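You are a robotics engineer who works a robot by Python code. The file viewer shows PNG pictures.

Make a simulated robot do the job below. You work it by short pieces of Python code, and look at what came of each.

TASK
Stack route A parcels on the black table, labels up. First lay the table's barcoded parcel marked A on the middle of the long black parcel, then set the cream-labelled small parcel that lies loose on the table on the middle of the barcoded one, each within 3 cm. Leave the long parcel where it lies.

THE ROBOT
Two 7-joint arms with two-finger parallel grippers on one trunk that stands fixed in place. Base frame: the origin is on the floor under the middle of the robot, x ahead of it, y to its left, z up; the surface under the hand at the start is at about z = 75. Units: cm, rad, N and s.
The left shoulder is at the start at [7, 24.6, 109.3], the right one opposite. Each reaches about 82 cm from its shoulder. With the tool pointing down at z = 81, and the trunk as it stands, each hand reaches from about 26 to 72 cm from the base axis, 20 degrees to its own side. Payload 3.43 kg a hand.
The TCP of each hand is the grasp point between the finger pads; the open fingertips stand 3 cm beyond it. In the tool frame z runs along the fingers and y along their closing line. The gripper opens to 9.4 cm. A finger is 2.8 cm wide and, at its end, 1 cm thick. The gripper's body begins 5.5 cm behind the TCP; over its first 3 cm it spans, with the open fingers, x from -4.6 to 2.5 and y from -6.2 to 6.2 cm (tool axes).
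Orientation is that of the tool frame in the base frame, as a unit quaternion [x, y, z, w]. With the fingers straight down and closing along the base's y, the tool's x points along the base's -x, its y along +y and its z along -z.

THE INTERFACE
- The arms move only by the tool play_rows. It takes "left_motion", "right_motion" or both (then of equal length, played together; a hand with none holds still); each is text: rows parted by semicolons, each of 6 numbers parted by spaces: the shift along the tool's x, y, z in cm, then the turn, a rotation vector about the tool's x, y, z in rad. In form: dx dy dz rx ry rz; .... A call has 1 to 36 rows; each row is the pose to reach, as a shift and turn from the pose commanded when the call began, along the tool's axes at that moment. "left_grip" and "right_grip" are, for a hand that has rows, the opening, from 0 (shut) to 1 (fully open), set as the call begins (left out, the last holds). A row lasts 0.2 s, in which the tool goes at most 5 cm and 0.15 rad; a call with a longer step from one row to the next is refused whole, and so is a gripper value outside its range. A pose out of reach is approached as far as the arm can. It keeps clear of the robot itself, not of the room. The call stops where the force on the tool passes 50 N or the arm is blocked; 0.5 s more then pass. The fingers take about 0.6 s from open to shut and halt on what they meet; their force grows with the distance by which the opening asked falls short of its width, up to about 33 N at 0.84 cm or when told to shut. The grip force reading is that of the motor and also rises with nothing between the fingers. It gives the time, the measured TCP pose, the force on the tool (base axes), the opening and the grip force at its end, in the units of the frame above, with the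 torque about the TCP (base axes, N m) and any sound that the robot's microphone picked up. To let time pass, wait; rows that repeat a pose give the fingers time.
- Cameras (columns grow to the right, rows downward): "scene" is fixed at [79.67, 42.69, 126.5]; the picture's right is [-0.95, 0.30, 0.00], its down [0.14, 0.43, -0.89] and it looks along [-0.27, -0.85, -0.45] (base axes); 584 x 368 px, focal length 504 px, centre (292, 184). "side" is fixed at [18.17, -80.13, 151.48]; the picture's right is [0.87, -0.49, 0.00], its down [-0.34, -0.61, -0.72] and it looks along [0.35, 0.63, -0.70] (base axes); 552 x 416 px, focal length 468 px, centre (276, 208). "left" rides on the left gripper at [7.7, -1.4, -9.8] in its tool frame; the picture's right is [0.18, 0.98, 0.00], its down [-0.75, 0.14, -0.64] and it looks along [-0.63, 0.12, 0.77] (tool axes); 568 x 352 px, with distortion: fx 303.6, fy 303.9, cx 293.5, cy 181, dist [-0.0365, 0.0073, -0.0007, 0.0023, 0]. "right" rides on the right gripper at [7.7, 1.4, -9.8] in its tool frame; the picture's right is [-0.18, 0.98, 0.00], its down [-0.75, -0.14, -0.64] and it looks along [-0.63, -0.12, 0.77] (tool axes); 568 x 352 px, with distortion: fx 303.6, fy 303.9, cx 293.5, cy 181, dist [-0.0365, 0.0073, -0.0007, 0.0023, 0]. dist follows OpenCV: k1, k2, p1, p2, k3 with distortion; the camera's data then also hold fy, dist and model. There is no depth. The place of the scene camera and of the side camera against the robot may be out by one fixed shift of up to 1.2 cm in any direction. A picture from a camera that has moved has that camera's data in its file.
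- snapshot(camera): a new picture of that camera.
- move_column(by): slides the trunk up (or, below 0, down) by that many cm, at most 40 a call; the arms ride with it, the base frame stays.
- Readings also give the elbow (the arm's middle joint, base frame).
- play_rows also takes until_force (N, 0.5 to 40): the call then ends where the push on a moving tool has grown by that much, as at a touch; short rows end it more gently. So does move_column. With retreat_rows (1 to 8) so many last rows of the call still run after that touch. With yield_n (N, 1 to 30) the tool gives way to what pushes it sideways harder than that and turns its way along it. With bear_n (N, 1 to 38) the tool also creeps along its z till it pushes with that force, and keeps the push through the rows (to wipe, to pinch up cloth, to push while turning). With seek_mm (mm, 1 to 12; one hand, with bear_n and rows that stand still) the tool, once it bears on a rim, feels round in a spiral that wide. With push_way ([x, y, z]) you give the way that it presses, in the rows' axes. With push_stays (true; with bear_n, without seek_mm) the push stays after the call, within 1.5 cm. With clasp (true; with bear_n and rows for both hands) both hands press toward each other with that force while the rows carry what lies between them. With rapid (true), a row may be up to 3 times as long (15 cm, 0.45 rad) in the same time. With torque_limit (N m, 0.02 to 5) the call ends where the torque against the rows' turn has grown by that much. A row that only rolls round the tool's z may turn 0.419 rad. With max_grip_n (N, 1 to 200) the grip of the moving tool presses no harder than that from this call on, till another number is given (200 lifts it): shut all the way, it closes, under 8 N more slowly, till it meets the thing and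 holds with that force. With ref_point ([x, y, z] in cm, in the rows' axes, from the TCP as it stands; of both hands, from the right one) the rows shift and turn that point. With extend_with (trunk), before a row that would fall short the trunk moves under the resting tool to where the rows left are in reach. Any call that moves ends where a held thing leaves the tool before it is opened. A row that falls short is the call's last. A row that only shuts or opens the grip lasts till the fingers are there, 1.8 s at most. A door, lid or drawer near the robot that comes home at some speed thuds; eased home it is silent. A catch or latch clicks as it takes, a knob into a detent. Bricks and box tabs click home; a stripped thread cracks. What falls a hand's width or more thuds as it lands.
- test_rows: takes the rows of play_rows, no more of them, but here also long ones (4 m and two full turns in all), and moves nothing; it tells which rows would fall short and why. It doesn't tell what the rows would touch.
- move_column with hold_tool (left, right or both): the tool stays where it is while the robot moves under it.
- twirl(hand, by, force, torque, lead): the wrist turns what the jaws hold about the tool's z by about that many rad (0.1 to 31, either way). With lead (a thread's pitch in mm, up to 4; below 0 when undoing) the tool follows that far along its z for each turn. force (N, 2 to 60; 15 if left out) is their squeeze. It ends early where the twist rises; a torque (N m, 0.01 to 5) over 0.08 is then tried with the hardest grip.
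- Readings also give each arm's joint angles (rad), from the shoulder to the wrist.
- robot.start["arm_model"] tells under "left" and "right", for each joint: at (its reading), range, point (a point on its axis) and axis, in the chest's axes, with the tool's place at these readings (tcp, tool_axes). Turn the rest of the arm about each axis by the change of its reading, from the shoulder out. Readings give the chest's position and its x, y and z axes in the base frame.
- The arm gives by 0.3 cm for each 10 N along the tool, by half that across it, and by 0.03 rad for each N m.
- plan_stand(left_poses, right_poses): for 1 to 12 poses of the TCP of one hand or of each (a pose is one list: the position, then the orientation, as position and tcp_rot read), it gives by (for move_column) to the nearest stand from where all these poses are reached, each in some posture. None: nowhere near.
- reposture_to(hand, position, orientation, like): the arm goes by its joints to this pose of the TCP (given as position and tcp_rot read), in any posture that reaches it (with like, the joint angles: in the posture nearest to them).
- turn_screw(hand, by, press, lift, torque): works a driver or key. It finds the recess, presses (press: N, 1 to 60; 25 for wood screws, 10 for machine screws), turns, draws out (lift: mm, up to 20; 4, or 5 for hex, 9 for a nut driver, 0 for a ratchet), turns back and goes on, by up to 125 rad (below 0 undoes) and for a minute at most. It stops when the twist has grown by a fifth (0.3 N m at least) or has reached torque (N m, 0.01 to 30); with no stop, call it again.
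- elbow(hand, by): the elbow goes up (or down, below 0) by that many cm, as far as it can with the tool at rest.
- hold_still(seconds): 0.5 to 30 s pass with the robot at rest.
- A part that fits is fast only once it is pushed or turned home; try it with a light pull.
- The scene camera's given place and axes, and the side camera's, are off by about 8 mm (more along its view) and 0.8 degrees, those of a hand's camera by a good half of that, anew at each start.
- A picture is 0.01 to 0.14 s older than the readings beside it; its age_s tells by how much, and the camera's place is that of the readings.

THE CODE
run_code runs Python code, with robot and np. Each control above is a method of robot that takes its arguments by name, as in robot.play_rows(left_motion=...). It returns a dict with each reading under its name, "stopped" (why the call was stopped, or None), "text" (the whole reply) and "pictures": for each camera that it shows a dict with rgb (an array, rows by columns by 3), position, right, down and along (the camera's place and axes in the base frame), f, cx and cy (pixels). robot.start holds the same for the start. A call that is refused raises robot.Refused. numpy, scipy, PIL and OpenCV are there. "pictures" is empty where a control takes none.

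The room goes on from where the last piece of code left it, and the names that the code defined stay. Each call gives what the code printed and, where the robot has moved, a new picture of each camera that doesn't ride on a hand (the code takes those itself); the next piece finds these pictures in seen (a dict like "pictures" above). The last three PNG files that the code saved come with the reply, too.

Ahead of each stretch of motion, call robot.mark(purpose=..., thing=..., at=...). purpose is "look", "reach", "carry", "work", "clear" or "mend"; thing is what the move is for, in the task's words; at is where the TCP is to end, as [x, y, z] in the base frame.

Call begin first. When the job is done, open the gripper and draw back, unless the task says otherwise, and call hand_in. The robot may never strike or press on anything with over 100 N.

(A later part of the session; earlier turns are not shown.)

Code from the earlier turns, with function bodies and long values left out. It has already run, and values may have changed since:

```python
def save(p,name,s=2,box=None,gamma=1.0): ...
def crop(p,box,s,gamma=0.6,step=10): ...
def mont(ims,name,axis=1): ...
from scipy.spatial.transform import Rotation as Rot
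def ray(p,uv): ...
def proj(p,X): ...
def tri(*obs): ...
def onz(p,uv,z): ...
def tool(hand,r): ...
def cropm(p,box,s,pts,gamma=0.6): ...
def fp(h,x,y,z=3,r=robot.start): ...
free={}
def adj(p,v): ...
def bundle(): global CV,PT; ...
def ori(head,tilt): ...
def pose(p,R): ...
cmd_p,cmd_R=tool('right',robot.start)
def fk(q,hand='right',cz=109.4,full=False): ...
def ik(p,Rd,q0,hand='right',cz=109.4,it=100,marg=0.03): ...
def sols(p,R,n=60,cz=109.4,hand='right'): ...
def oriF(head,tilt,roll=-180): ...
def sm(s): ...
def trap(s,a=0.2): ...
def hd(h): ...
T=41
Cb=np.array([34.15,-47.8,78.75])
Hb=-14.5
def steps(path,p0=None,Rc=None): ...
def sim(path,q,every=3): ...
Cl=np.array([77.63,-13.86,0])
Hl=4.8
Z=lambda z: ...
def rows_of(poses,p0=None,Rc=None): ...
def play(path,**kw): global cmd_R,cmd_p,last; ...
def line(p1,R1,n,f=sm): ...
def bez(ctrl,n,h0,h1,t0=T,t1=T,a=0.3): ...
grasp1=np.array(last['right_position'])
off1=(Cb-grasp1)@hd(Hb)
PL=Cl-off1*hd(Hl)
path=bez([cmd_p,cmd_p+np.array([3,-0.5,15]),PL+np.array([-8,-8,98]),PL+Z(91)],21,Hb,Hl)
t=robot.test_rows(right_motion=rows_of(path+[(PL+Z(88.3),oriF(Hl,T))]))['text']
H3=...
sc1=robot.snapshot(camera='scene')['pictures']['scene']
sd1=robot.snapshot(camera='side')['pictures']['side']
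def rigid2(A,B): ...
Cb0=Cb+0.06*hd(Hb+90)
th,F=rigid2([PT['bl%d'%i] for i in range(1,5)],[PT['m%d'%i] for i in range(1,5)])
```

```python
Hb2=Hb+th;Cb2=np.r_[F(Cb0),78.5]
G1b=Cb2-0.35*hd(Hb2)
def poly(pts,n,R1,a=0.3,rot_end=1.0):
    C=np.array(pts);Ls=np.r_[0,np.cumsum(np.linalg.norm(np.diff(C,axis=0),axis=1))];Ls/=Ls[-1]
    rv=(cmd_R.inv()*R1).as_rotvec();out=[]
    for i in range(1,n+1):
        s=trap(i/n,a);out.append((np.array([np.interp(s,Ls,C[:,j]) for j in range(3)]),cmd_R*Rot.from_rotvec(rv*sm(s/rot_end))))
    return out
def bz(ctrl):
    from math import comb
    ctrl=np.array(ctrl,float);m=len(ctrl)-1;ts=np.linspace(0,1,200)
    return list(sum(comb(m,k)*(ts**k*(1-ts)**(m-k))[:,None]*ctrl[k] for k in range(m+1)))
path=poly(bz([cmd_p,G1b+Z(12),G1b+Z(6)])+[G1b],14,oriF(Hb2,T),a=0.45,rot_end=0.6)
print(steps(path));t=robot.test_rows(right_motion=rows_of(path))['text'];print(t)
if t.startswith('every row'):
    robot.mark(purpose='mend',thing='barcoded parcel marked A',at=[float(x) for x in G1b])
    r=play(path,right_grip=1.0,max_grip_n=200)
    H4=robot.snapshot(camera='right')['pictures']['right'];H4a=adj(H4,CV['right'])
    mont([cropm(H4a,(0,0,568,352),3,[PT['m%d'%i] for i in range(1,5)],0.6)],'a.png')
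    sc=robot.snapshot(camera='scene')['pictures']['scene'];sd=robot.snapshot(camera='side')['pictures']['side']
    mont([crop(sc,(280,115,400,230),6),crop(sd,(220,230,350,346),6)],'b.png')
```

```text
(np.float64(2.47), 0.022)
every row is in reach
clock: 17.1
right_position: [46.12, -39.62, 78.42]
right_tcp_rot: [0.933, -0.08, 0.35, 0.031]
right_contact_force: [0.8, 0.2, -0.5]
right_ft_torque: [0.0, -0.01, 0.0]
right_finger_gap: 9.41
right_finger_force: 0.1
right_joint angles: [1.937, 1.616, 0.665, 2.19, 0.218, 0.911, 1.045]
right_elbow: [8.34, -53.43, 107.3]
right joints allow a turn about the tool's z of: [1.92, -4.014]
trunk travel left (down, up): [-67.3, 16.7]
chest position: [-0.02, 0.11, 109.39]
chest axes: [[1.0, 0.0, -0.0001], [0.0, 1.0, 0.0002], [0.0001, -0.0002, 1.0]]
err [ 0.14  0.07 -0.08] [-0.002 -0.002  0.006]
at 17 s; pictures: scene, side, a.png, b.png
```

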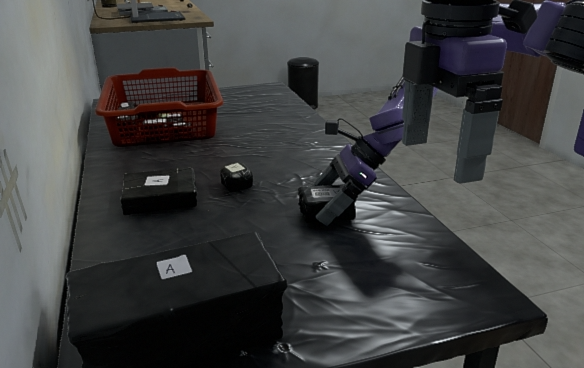

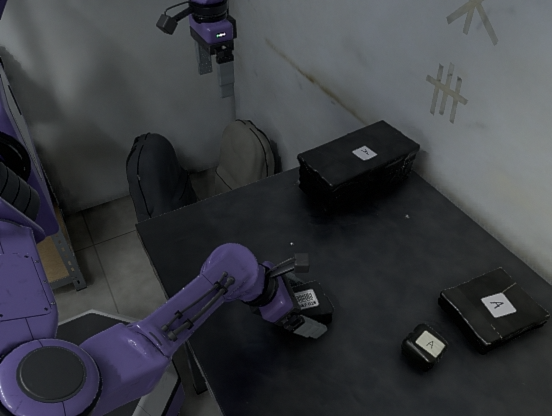

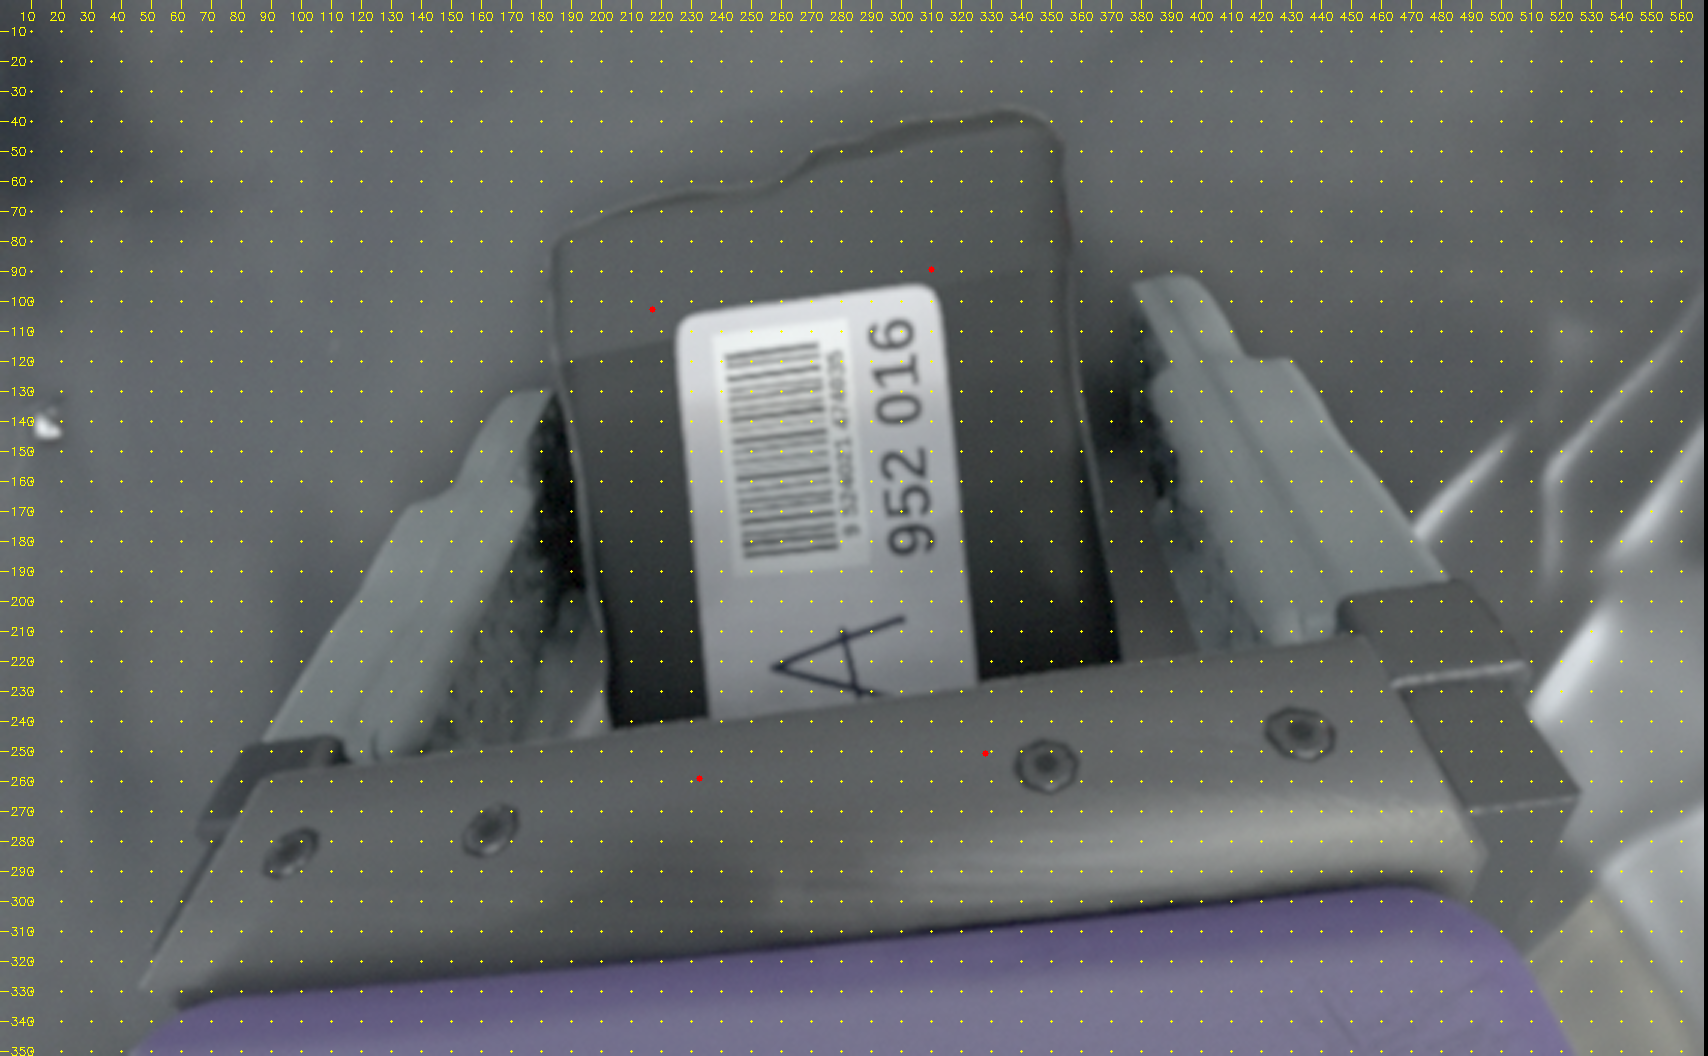

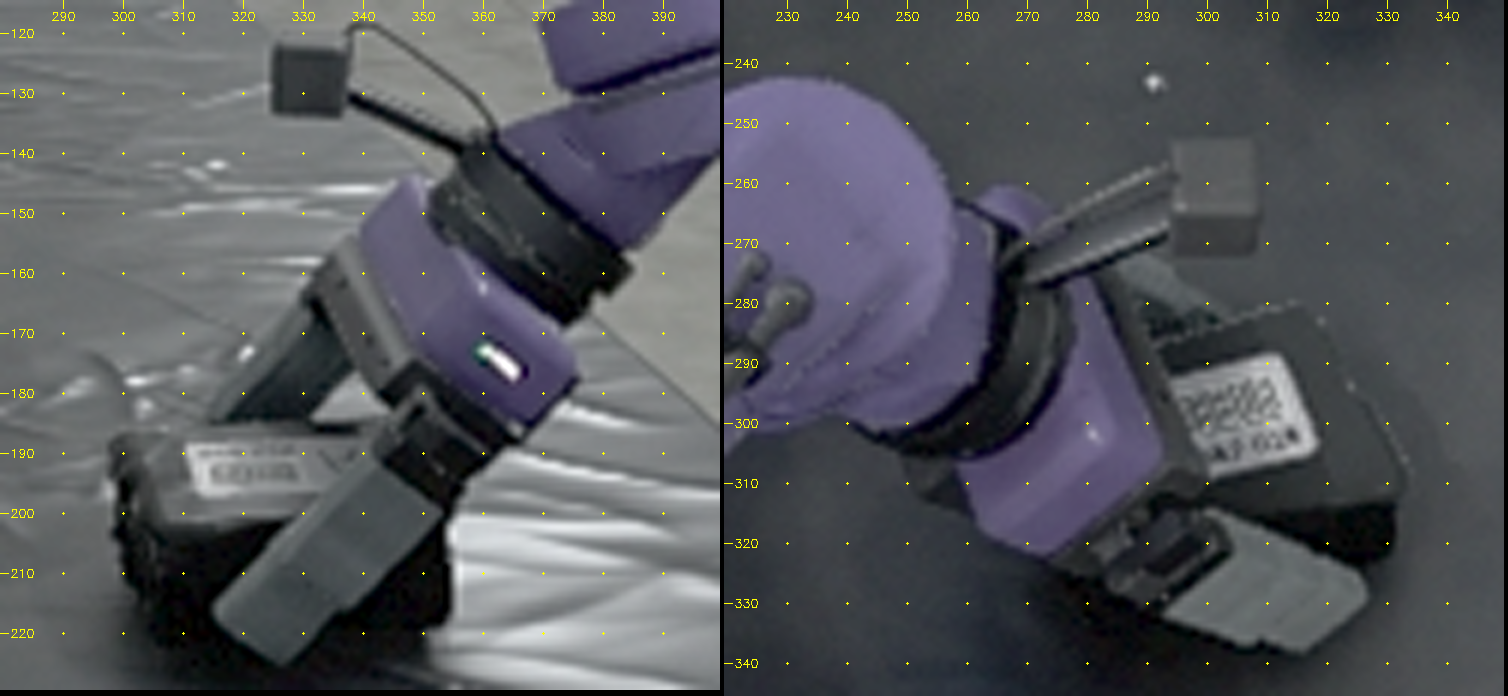

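```python
r=play([(cmd_p,cmd_R)],right_grip=0.0)
grasp1=np.array(r['right_position'])
H5=robot.snapshot(camera='right')['pictures']['right']
if r['right_finger_force']>25 and 6.5<r['right_finger_gap']<8.5:
    robot.mark(purpose='carry',thing='barcoded parcel marked A',at=[77.4,-13.85,88.5])
    r=play(line(cmd_p+np.array([0.3,0.25,3]),cmd_R,5))
H6=robot.snapshot(camera='right')['pictures']['right']
mont([crop(H5,(130,0,440,260),3),crop(H6,(130,0,440,260),3)],'a.png')
sc=robot.snapshot(camera='scene')['pictures']['scene'];rr=robot.snapshot(camera='side');sd=rr['pictures']['side'];print(rr['text'])
mont([crop(sc,(280,105,400,230),6),crop(sd,(220,220,350,346),6)],'b.png')
```

```text
clock: 18.1
right_position: [46.13, -39.61, 78.41]
right_tcp_rot: [0.933, -0.08, 0.35, 0.033]
right_contact_force: [0.7, -0.7, 0.4]
right_mean force: [-0.08, 0.34, 0.17]
right_ft_torque: [0.01, -0.04, 0.04]
right_finger_gap: 7.91
right_finger_force: 33.2
right_joint angles: [1.937, 1.616, 0.665, 2.19, 0.216, 0.911, 1.047]
right_elbow: [8.27, -53.47, 107.28]
right joints allow a turn about the tool's z of: [1.92, -4.014]
trunk travel left (down, up): [-67.3, 16.7]
chest position: [-0.02, 0.12, 109.39]
chest axes: [[1.0, 0.0, 0.0], [0.0, 1.0, 0.0001], [0.0, -0.0001, 1.0]]
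err [ 0.15  0.08 -0.09] [-0.006 -0.002  0.004]
clock: 19.5
right_position: [46.36, -39.46, 81.46]
right_tcp_rot: [0.933, -0.08, 0.35, 0.033]
right_contact_force: [0.1, -0.2, -0.8]
right_ft_torque: [0.0, 0.03, 0.0]
right_finger_gap: 7.91
right_finger_force: 32.5
right_joint angles: [1.976, 1.674, 0.73, 2.241, 0.302, 0.991, 0.901]
right_elbow: [6.87, -53.82, 106.73]
right joints allow a turn about the tool's z of: [2.967, -3.84]
trunk travel left (down, up): [-67.3, 16.7]
chest position: [-0.01, 0.1, 109.39]
chest axes: [[1.0, 0.0, -0.0002], [0.0, 1.0, 0.0002], [0.0002, -0.0002, 1.0]]
err [ 0.08 -0.02 -0.04] [-0.006 -0.002  0.004]
taken
at 20 s; pictures: scene, side, a.png, b.png
```

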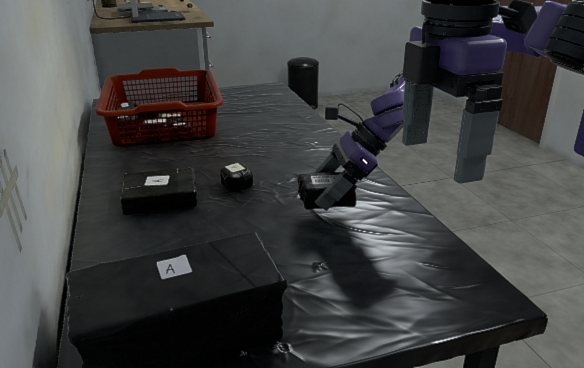

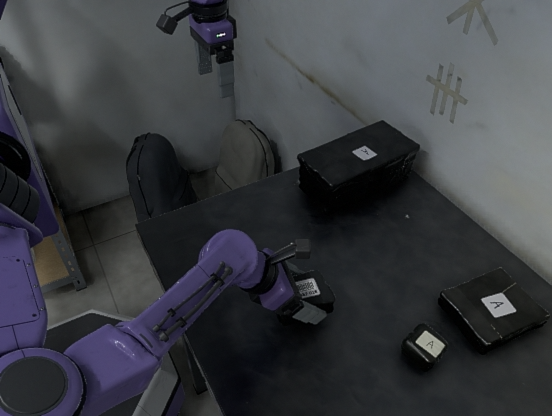

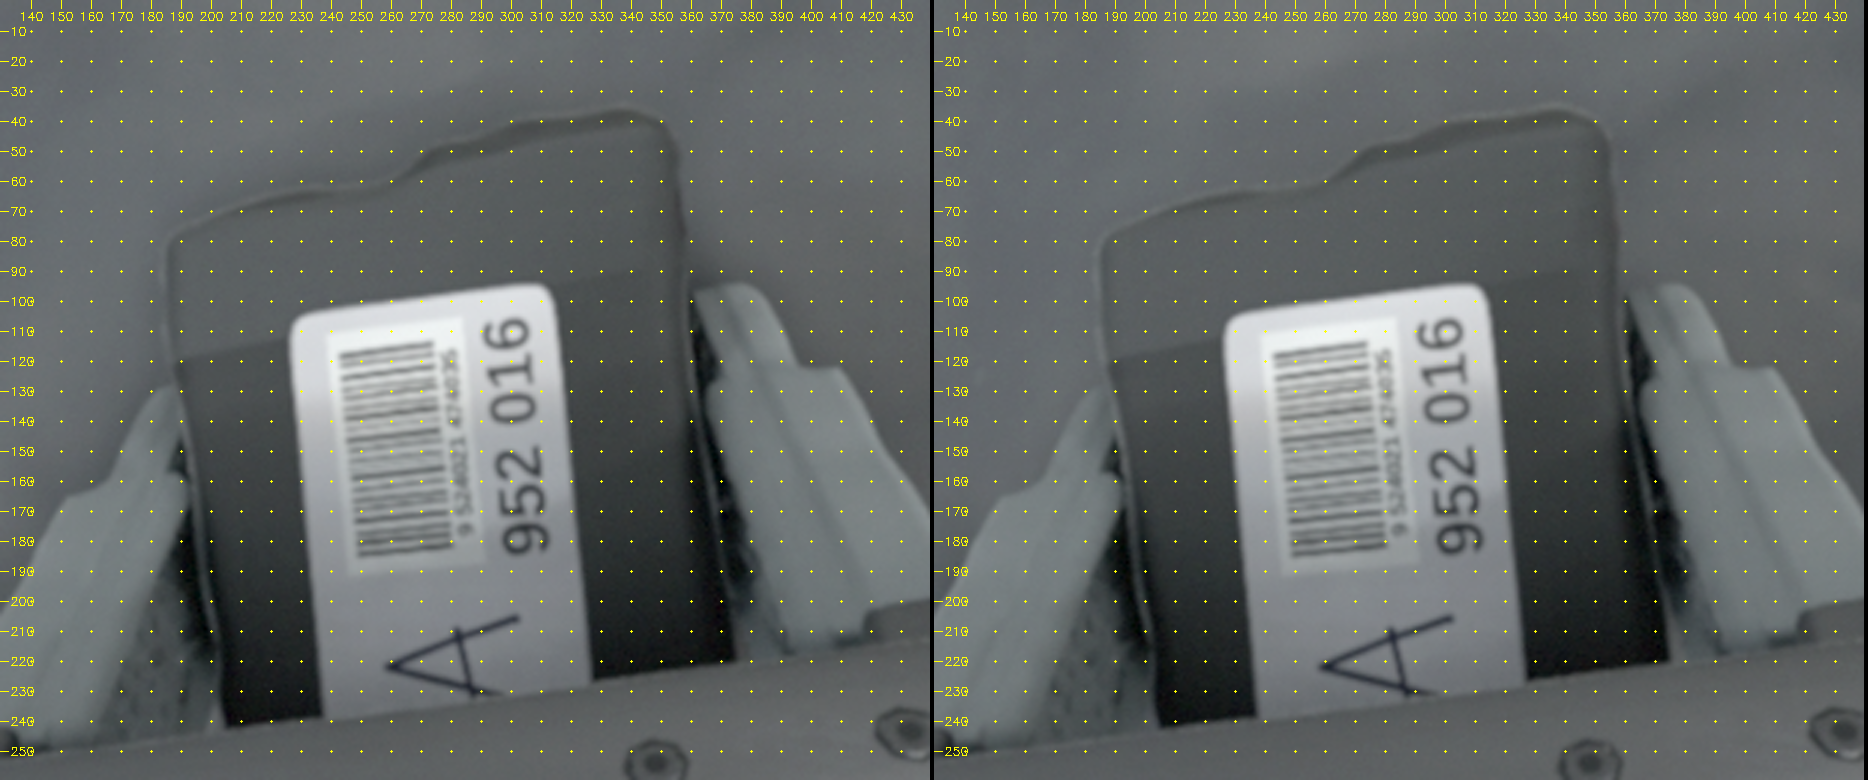

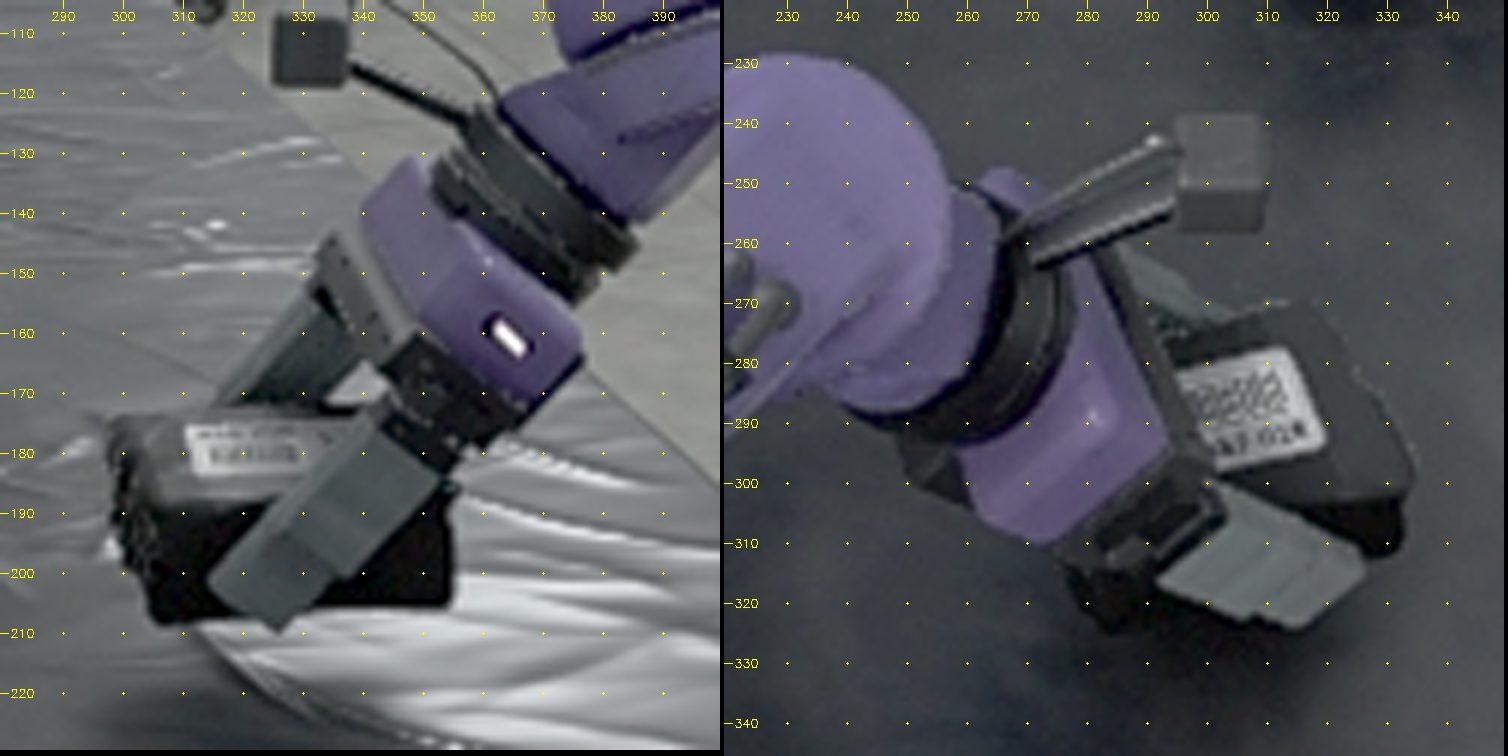

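```python
Cl=np.mean([PT['lc%d'%i] for i in range(1,5)],axis=0)*[1,1,0];print(Cl)
off1=0.15
PL=Cl-off1*hd(Hl)
path=poly(bz([cmd_p,cmd_p+np.array([5,4,11]),PL+np.array([-8,-7,96]),PL+Z(90.3)]),19,oriF(Hl,T))
print(steps(path));print([p.round(1).tolist() for p,_ in path])
t=robot.test_rows(right_motion=rows_of(path+[(PL+Z(88.0),oriF(Hl,T))]))['text'];print(t)
def show_long(extra=[]):
    global Hx,Hxa,sc,sd
    Hx=robot.snapshot(camera='right')['pictures']['right'];Hxa=adj(Hx,CV['right'])
    mont([cropm(Hxa,(0,0,568,352),3,[PT['lc%d'%i]*s+PT['lc%d'%(i%4+1)]*(1-s) for i in range(1,5) for s in np.linspace(0,1,12)]+extra,0.7)],'a.png')
    sc=robot.snapshot(camera='scene')['pictures']['scene'];sd=robot.snapshot(camera='side')['pictures']['side']
    mont([crop(sc,(55,140,305,368),4),crop(sd,(285,60,435,225),5)],'b.png')
if t.startswith('every row'):
    robot.mark(purpose='carry',thing='barcoded parcel marked A',at=[float(x) for x in PL+Z(88.5)])
    r=play(path)
    show_long()
```

```text
[ 77.76577739 -13.79507377   0.        ]
(np.float64(3.34), 0.029)
[[46.4, -39.3, 81.8], [46.8, -39.0, 82.5], [47.5, -38.5, 83.6], [48.6, -37.6, 85.1], [50.2, -36.3, 86.8], [52.3, -34.6, 88.4], [54.7, -32.7, 89.8], [57.1, -30.7, 91.0], [59.6, -28.7, 91.8], [62.2, -26.7, 92.5], [64.7, -24.6, 92.9], [67.3, -22.5, 93.0], [69.9, -20.3, 92.9], [72.3, -18.3, 92.5], [74.3, -16.6, 92.0], [75.8, -15.4, 91.4], [76.8, -14.5, 90.8], [77.4, -14.0, 90.4], [77.6, -13.8, 90.3]]
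every row is in reach
clock: 23.7
right_position: [77.78, -13.66, 90.4]
right_tcp_rot: [0.936, 0.037, 0.349, -0.013]
right_contact_force: [0.7, -1.2, -1.1]
right_ft_torque: [0.01, 0.01, -0.01]
right_finger_gap: 7.91
right_finger_force: 33.5
right_joint angles: [1.66, 0.257, 1.183, 0.85, 1.208, 0.874, 0.466]
right_elbow: [35.55, -29.21, 110.84]
right joints allow a turn about the tool's z of: [2.618, -3.491]
trunk travel left (down, up): [-67.3, 16.7]
chest position: [0.02, 0.13, 109.37]
chest axes: [[1.0, 0.0, -0.0005], [0.0, 1.0, 0.0], [0.0005, 0.0, 1.0]]
err [0.16 0.15 0.1 ] [-0.002  0.002 -0.005]
at 24 s; pictures: scene, side, a.png, b.png
```

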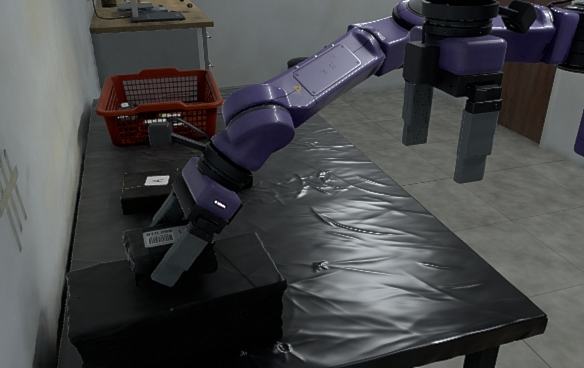

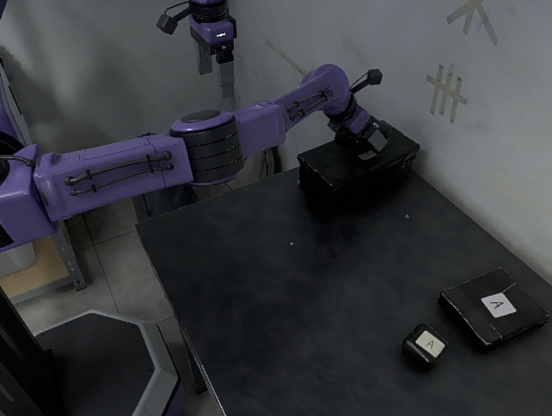

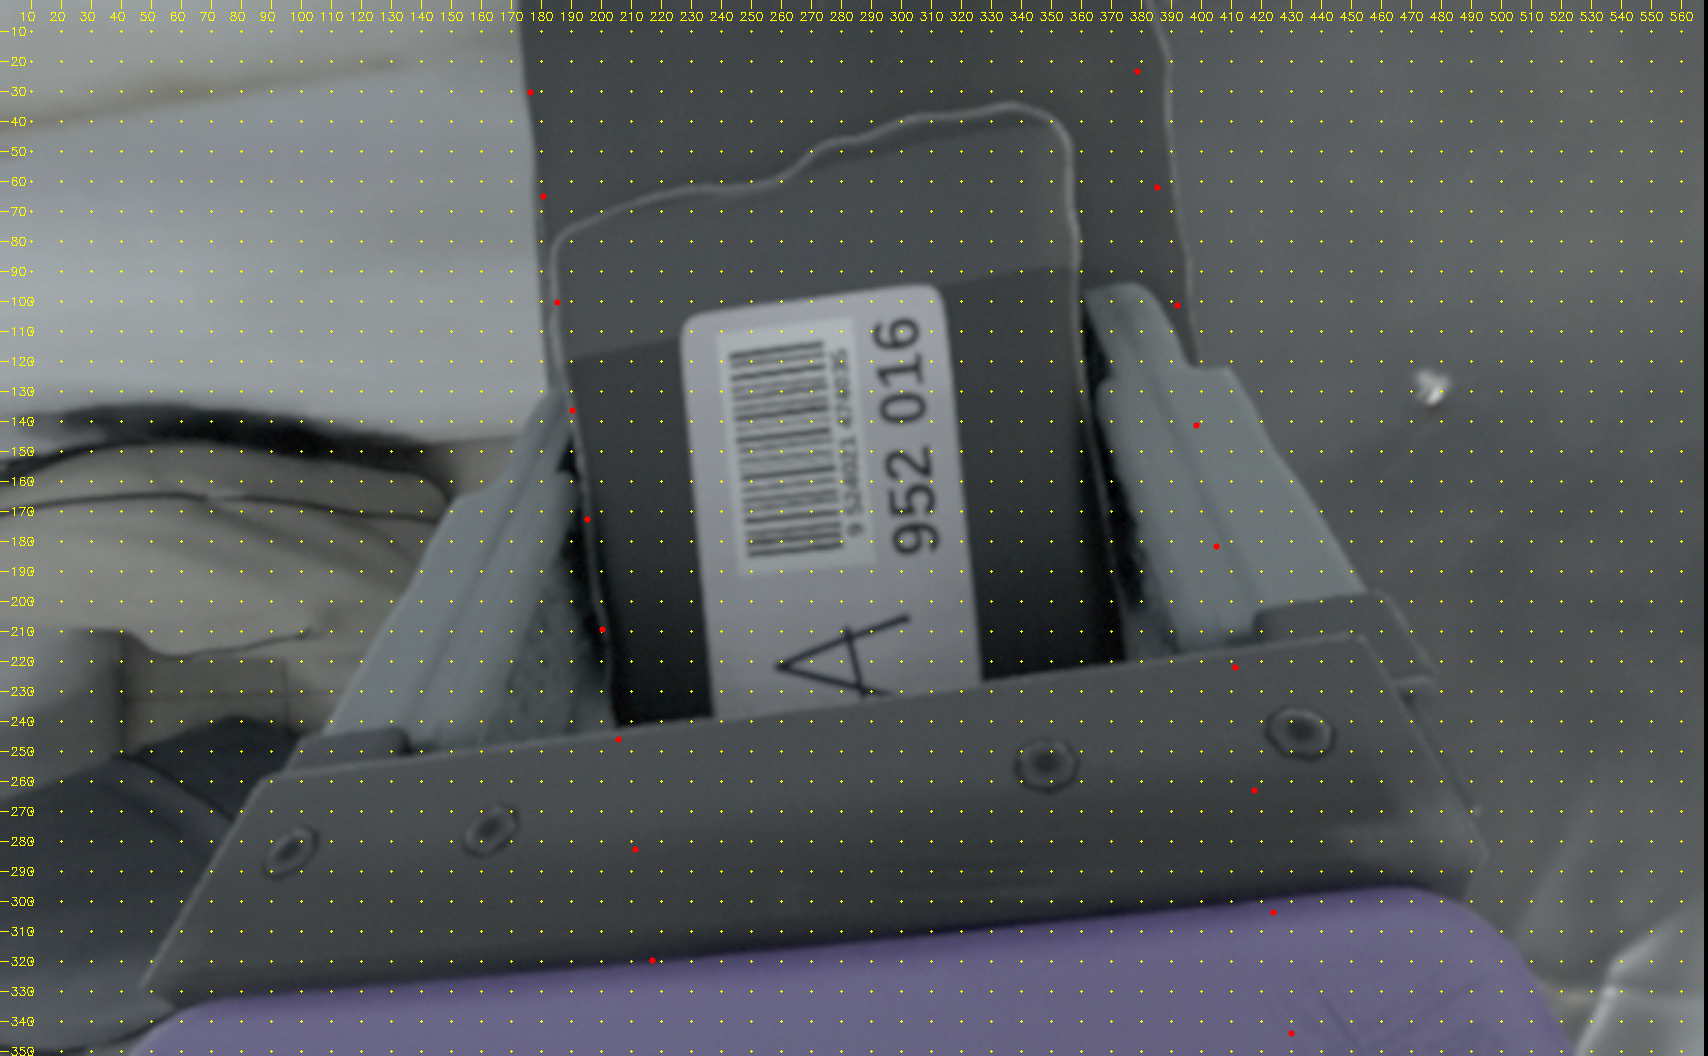

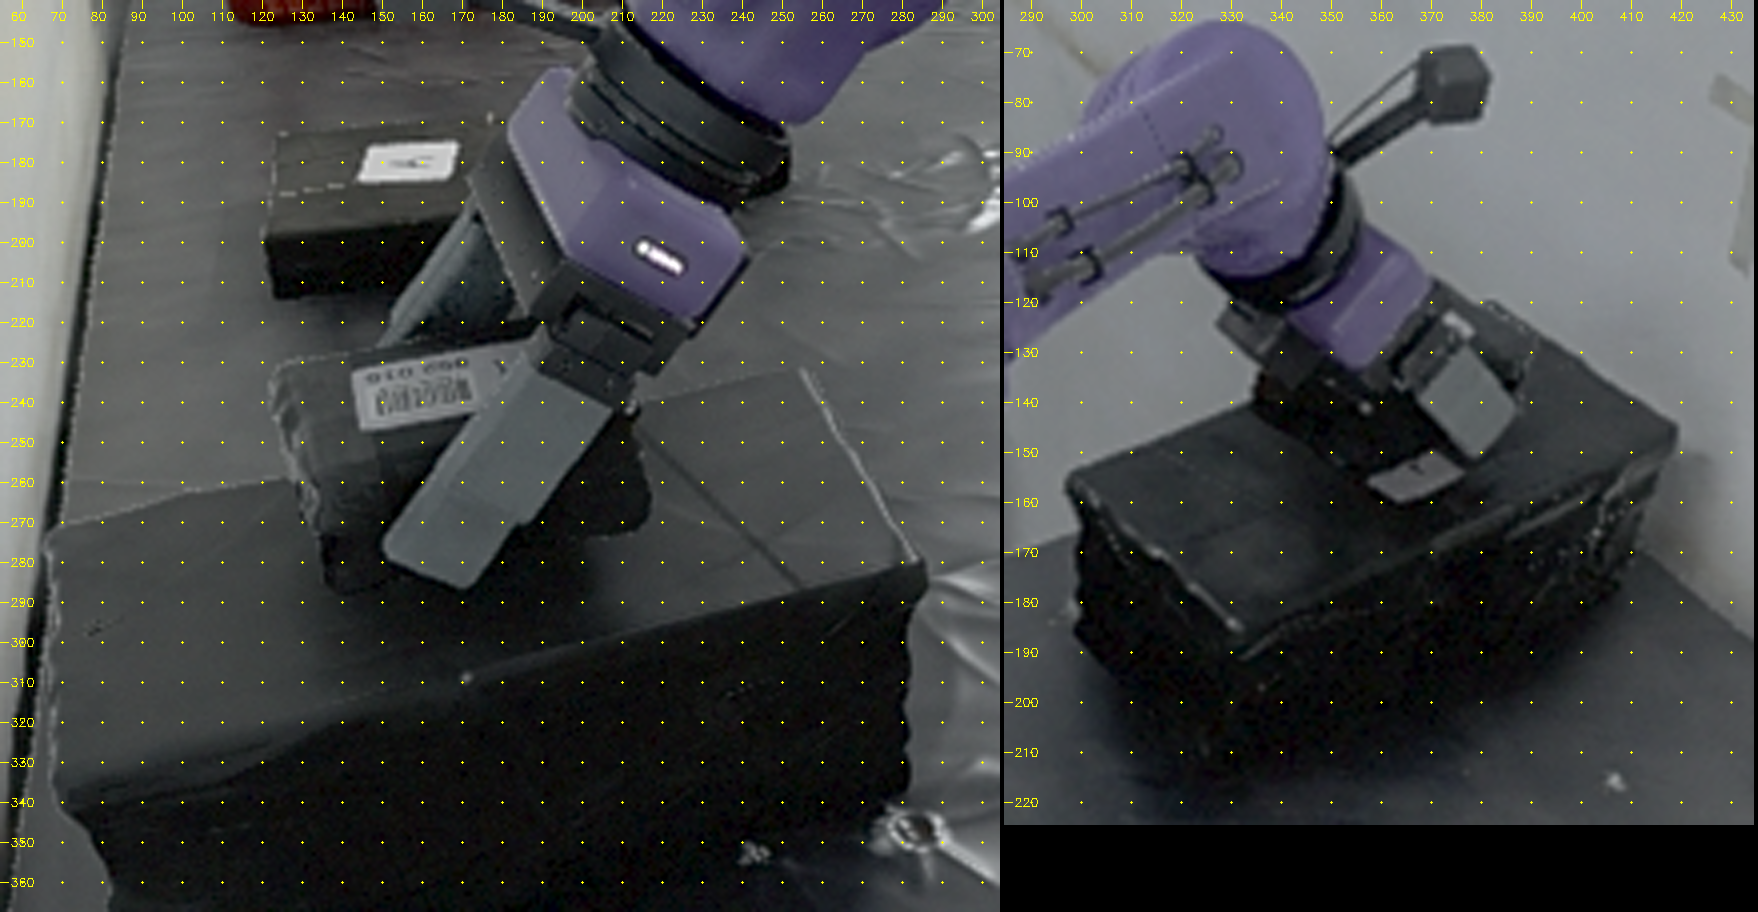

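```python
tgt=PL+np.array([-0.1,-0.1,0])
zs_=[90.0,89.6,89.25,89.0,88.8,88.65,88.5,88.35,88.2,88.05,87.9,87.75]
r=play([(tgt+Z(z),oriF(Hl,T)) for z in zs_],until_force=3.0)
show_long()
```

```text
clock: 26.0
right_position: [77.57, -13.87, 88.68]
right_tcp_rot: [0.936, 0.038, 0.351, -0.012]
right_contact_force: [0.9, 1.0, 0.4]
right_ft_torque: [-0.03, -0.08, 0.01]
right_finger_gap: 7.91
right_finger_force: 32.4
right_joint angles: [1.635, 0.257, 1.176, 0.848, 1.19, 0.845, 0.494]
right_elbow: [35.72, -29.5, 109.68]
right joints allow a turn about the tool's z of: [2.618, -3.491]
trunk travel left (down, up): [-67.3, 16.7]
chest position: [-0.02, 0.13, 109.37]
chest axes: [[1.0, 0.0, -0.0001], [0.0, 1.0, 0.0], [0.0001, 0.0, 1.0]]
stopped in row 9 (right hand): the force on the tool changed by as much as was asked; the commanded pose now lies on the row's line, as far along as the tool got
err [0.05 0.04 0.93] [-0.004 -0.002 -0.004]
at 26 s; pictures: scene, side, a.png, b.png
```

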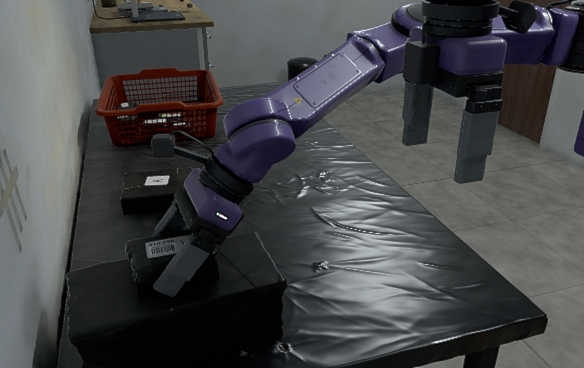

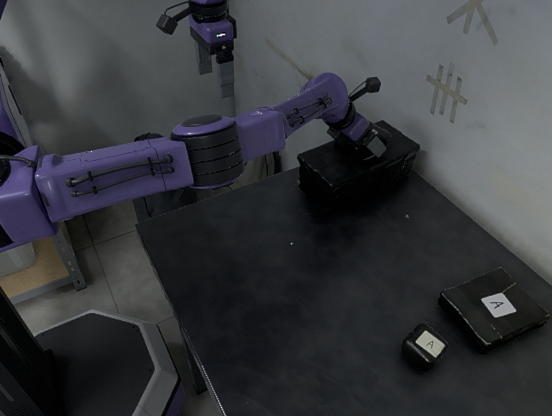

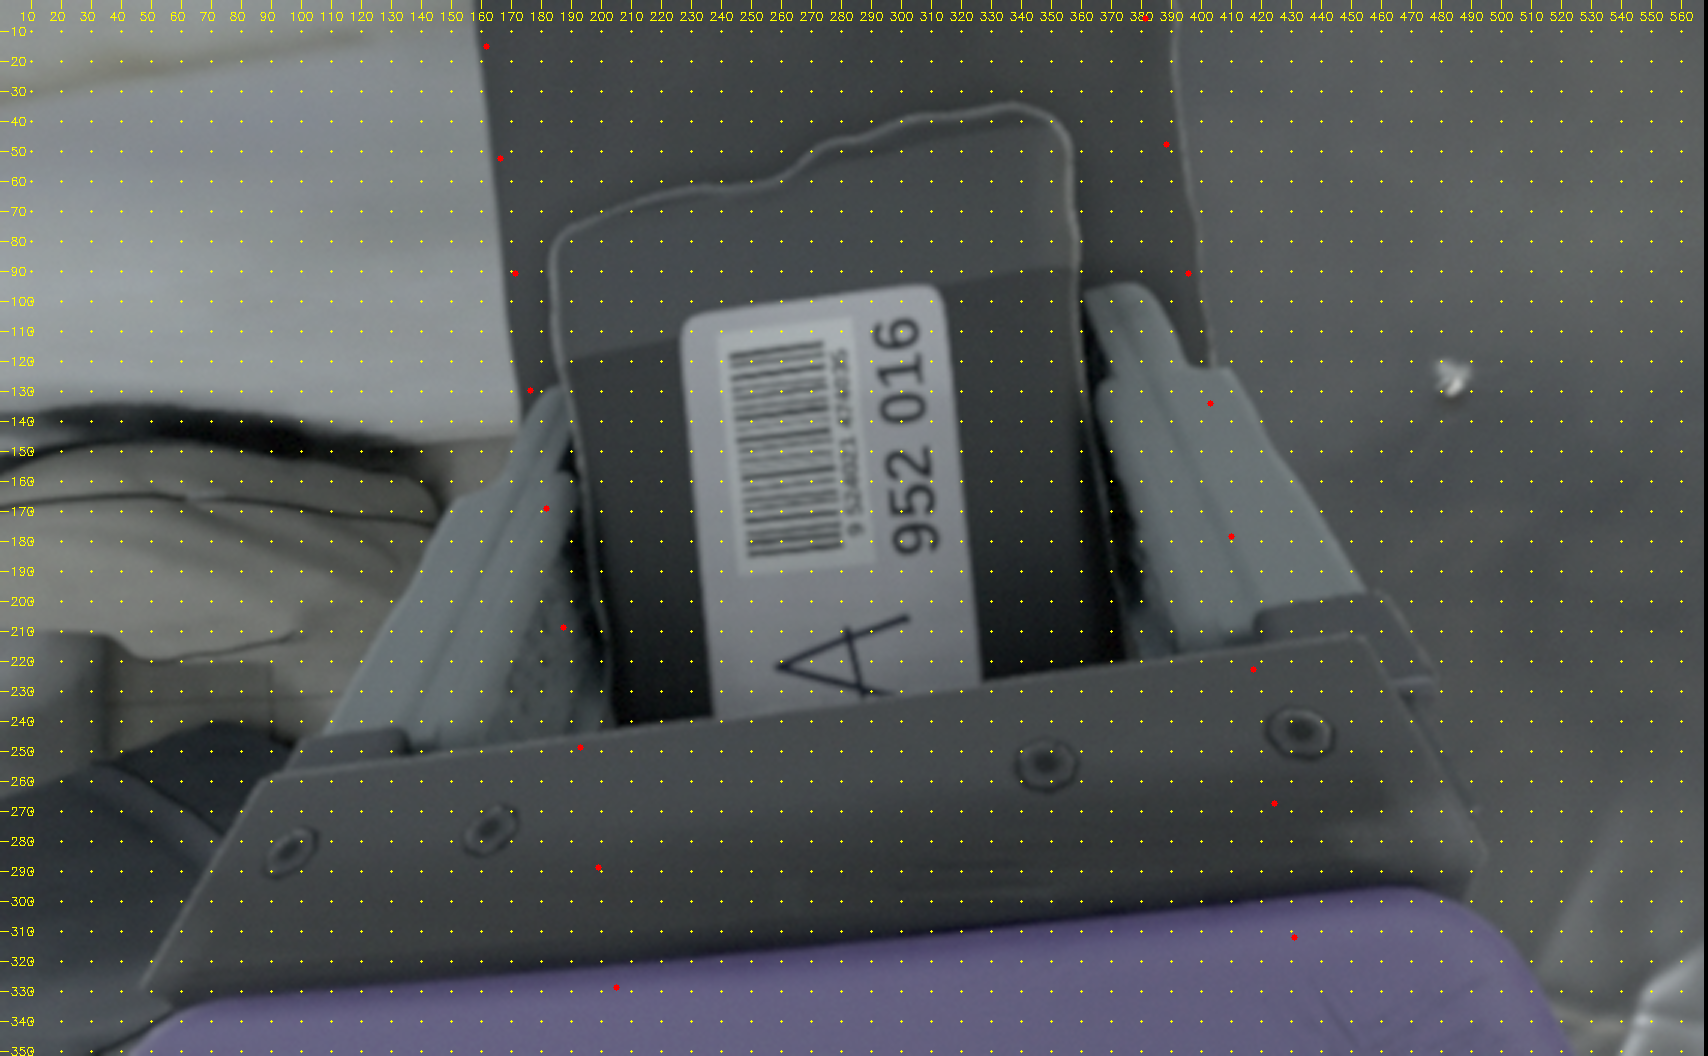

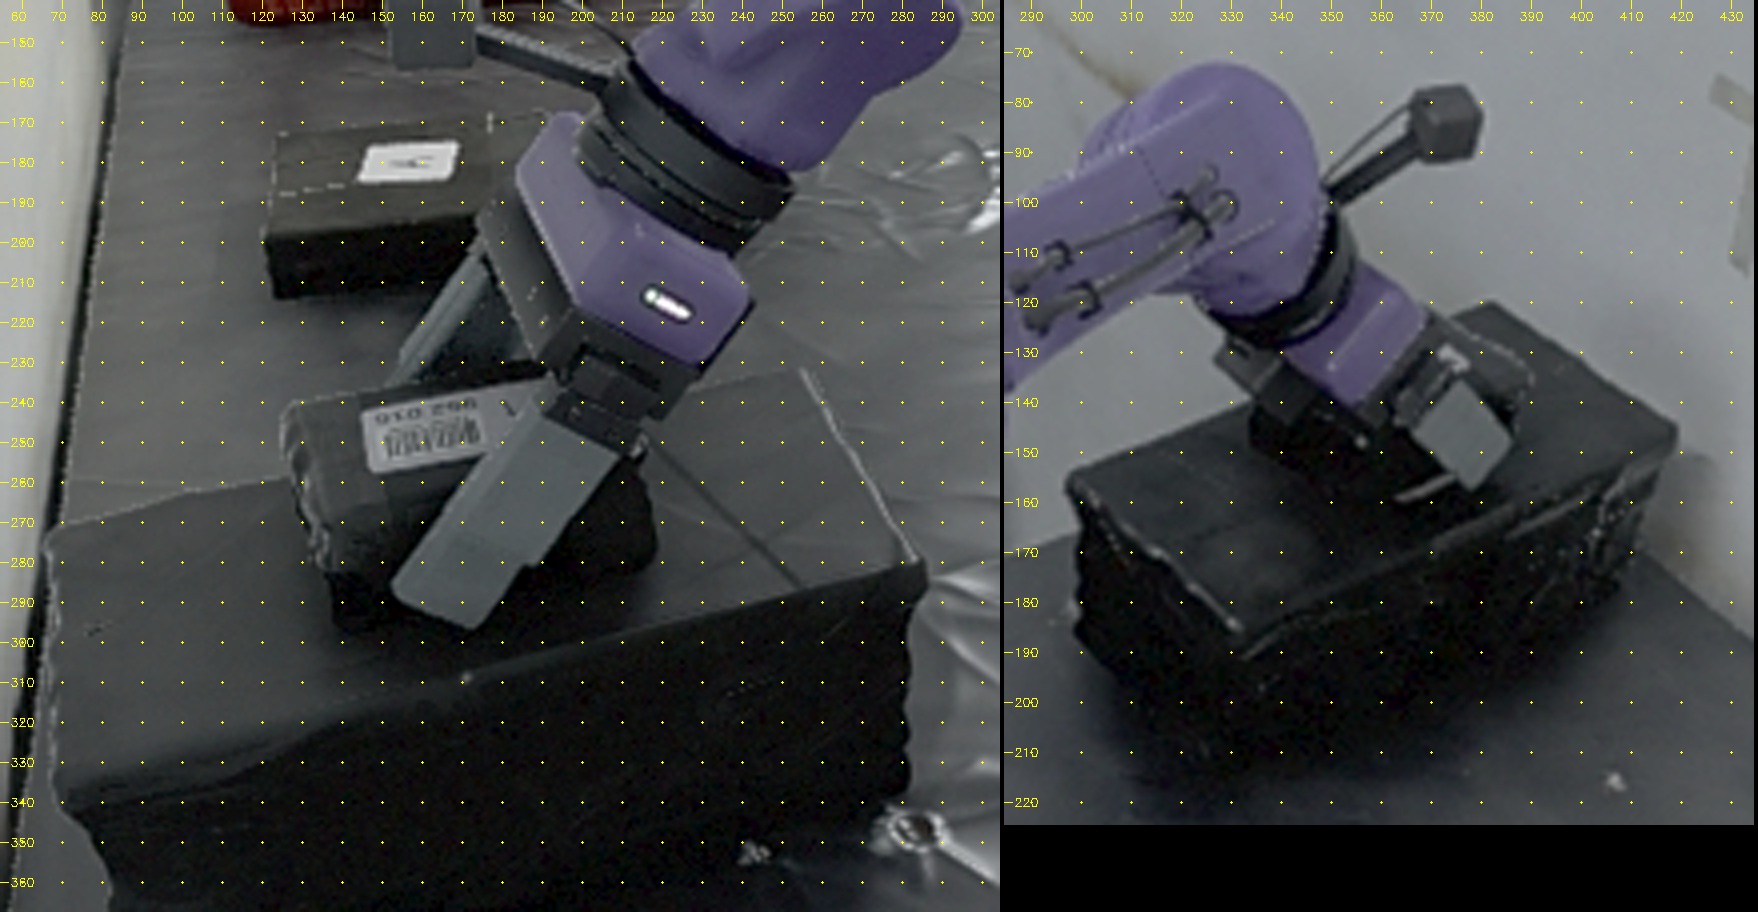

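```python
place1=np.array(last['right_position'])
Hs=12.0;Cs=np.array([60.9,-56.85,78.5]);G2=Cs-0.5*hd(Hs)
up=cmd_p+Z(5)-2*hd(Hl)
robot.mark(purpose='clear',thing='barcoded parcel marked A',at=[float(x) for x in up])
r=play([(cmd_p,cmd_R)],right_grip=1.0)
PRE2=G2+Z(6)
path=poly([cmd_p]+bz([up,up+Z(7)-2.8*hd(Hl),PRE2+np.array([0,3,11]),PRE2]),23,oriF(Hs,T),a=0.33)
print(steps(path));print([p.round(1).tolist() for p,_ in path])
t=robot.test_rows(right_motion=rows_of(path+[(G2,oriF(Hs,T))]))['text'];print(t)
if t.startswith('every row') and r['right_finger_gap']>9.2:
    robot.mark(purpose='reach',thing='cream-labelled small parcel',at=[float(x) for x in G2])
    r=play(path)
    H7=robot.snapshot(camera='right')['pictures']['right'];H7a=adj(H7,CV['right'])
    mont([cropm(H7a,(0,0,568,352),3,[PT['sl%db'%i] for i in range(1,5)],0.6)],'a.png')
    sc2=robot.snapshot(camera='scene')['pictures']['scene'];sd2=robot.snapshot(camera='side')['pictures']['side']
    mont([crop(sc2,(110,215,235,310),8),crop(sd2,(320,110,410,180),9)],'b.png')
```

```text
clock: 26.6
right_position: [77.59, -13.88, 88.64]
right_tcp_rot: [0.936, 0.038, 0.351, -0.012]
right_contact_force: [0.3, 0.7, -0.3]
right_mean force: [0.17, 0.3, -0.31]
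right_ft_torque: [0.01, 0.0, -0.03]
right_finger_gap: 9.41
right_finger_force: 0.1
right_joint angles: [1.634, 0.257, 1.176, 0.848, 1.19, 0.845, 0.492]
right_elbow: [35.72, -29.5, 109.68]
right joints allow a turn about the tool's z of: [2.618, -3.491]
trunk travel left (down, up): [-67.3, 16.7]
chest position: [-0.01, 0.12, 109.37]
chest axes: [[1.0, 0.0, -0.0002], [0.0, 1.0, 0.0001], [0.0002, -0.0001, 1.0]]
err [ 0.02 -0.01 -0.04] [0. 0. 0.]
(np.float64(3.62), 0.013)
[[77.5, -13.9, 88.9], [77.2, -13.9, 89.6], [76.8, -13.9, 90.7], [76.2, -14.0, 92.2], [75.3, -14.1, 94.2], [74.1, -15.8, 95.7], [72.8, -18.5, 96.5], [71.5, -21.8, 96.8], [70.2, -25.1, 96.8], [69.0, -28.5, 96.6], [67.8, -31.9, 96.2], [66.7, -35.3, 95.7], [65.6, -38.7, 95.0], [64.5, -42.1, 94.1], [63.5, -45.4, 93.0], [62.5, -48.5, 91.8], [61.8, -51.2, 90.4], [61.2, -53.4, 89.1], [60.8, -55.0, 87.7], [60.5, -56.0, 86.4], [60.4, -56.6, 85.4], [60.4, -56.9, 84.7], [60.4, -57.0, 84.5]]
every row is in reach
clock: 31.7
right_position: [60.52, -57.07, 84.41]
right_tcp_rot: [0.931, 0.098, 0.349, -0.04]
right_contact_force: [-0.1, 0.7, 0.7]
right_ft_torque: [-0.01, 0.05, -0.01]
right_finger_gap: 9.41
right_finger_force: 0.1
right_joint angles: [1.653, 1.302, 1.127, 1.176, 1.986, 0.705, -0.824]
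right_elbow: [17.42, -51.78, 109.15]
right joints allow a turn about the tool's z of: [4.189, -2.094]
trunk travel left (down, up): [-67.3, 16.7]
chest position: [-0.01, 0.1, 109.37]
chest axes: [[1.0, 0.0, -0.0002], [0.0, 1.0, 0.0002], [0.0002, -0.0002, 1.0]]
err [ 0.11 -0.12 -0.09] [ 0.006 -0.001  0.003]
at 32 s; pictures: scene, side, a.png, b.png
```

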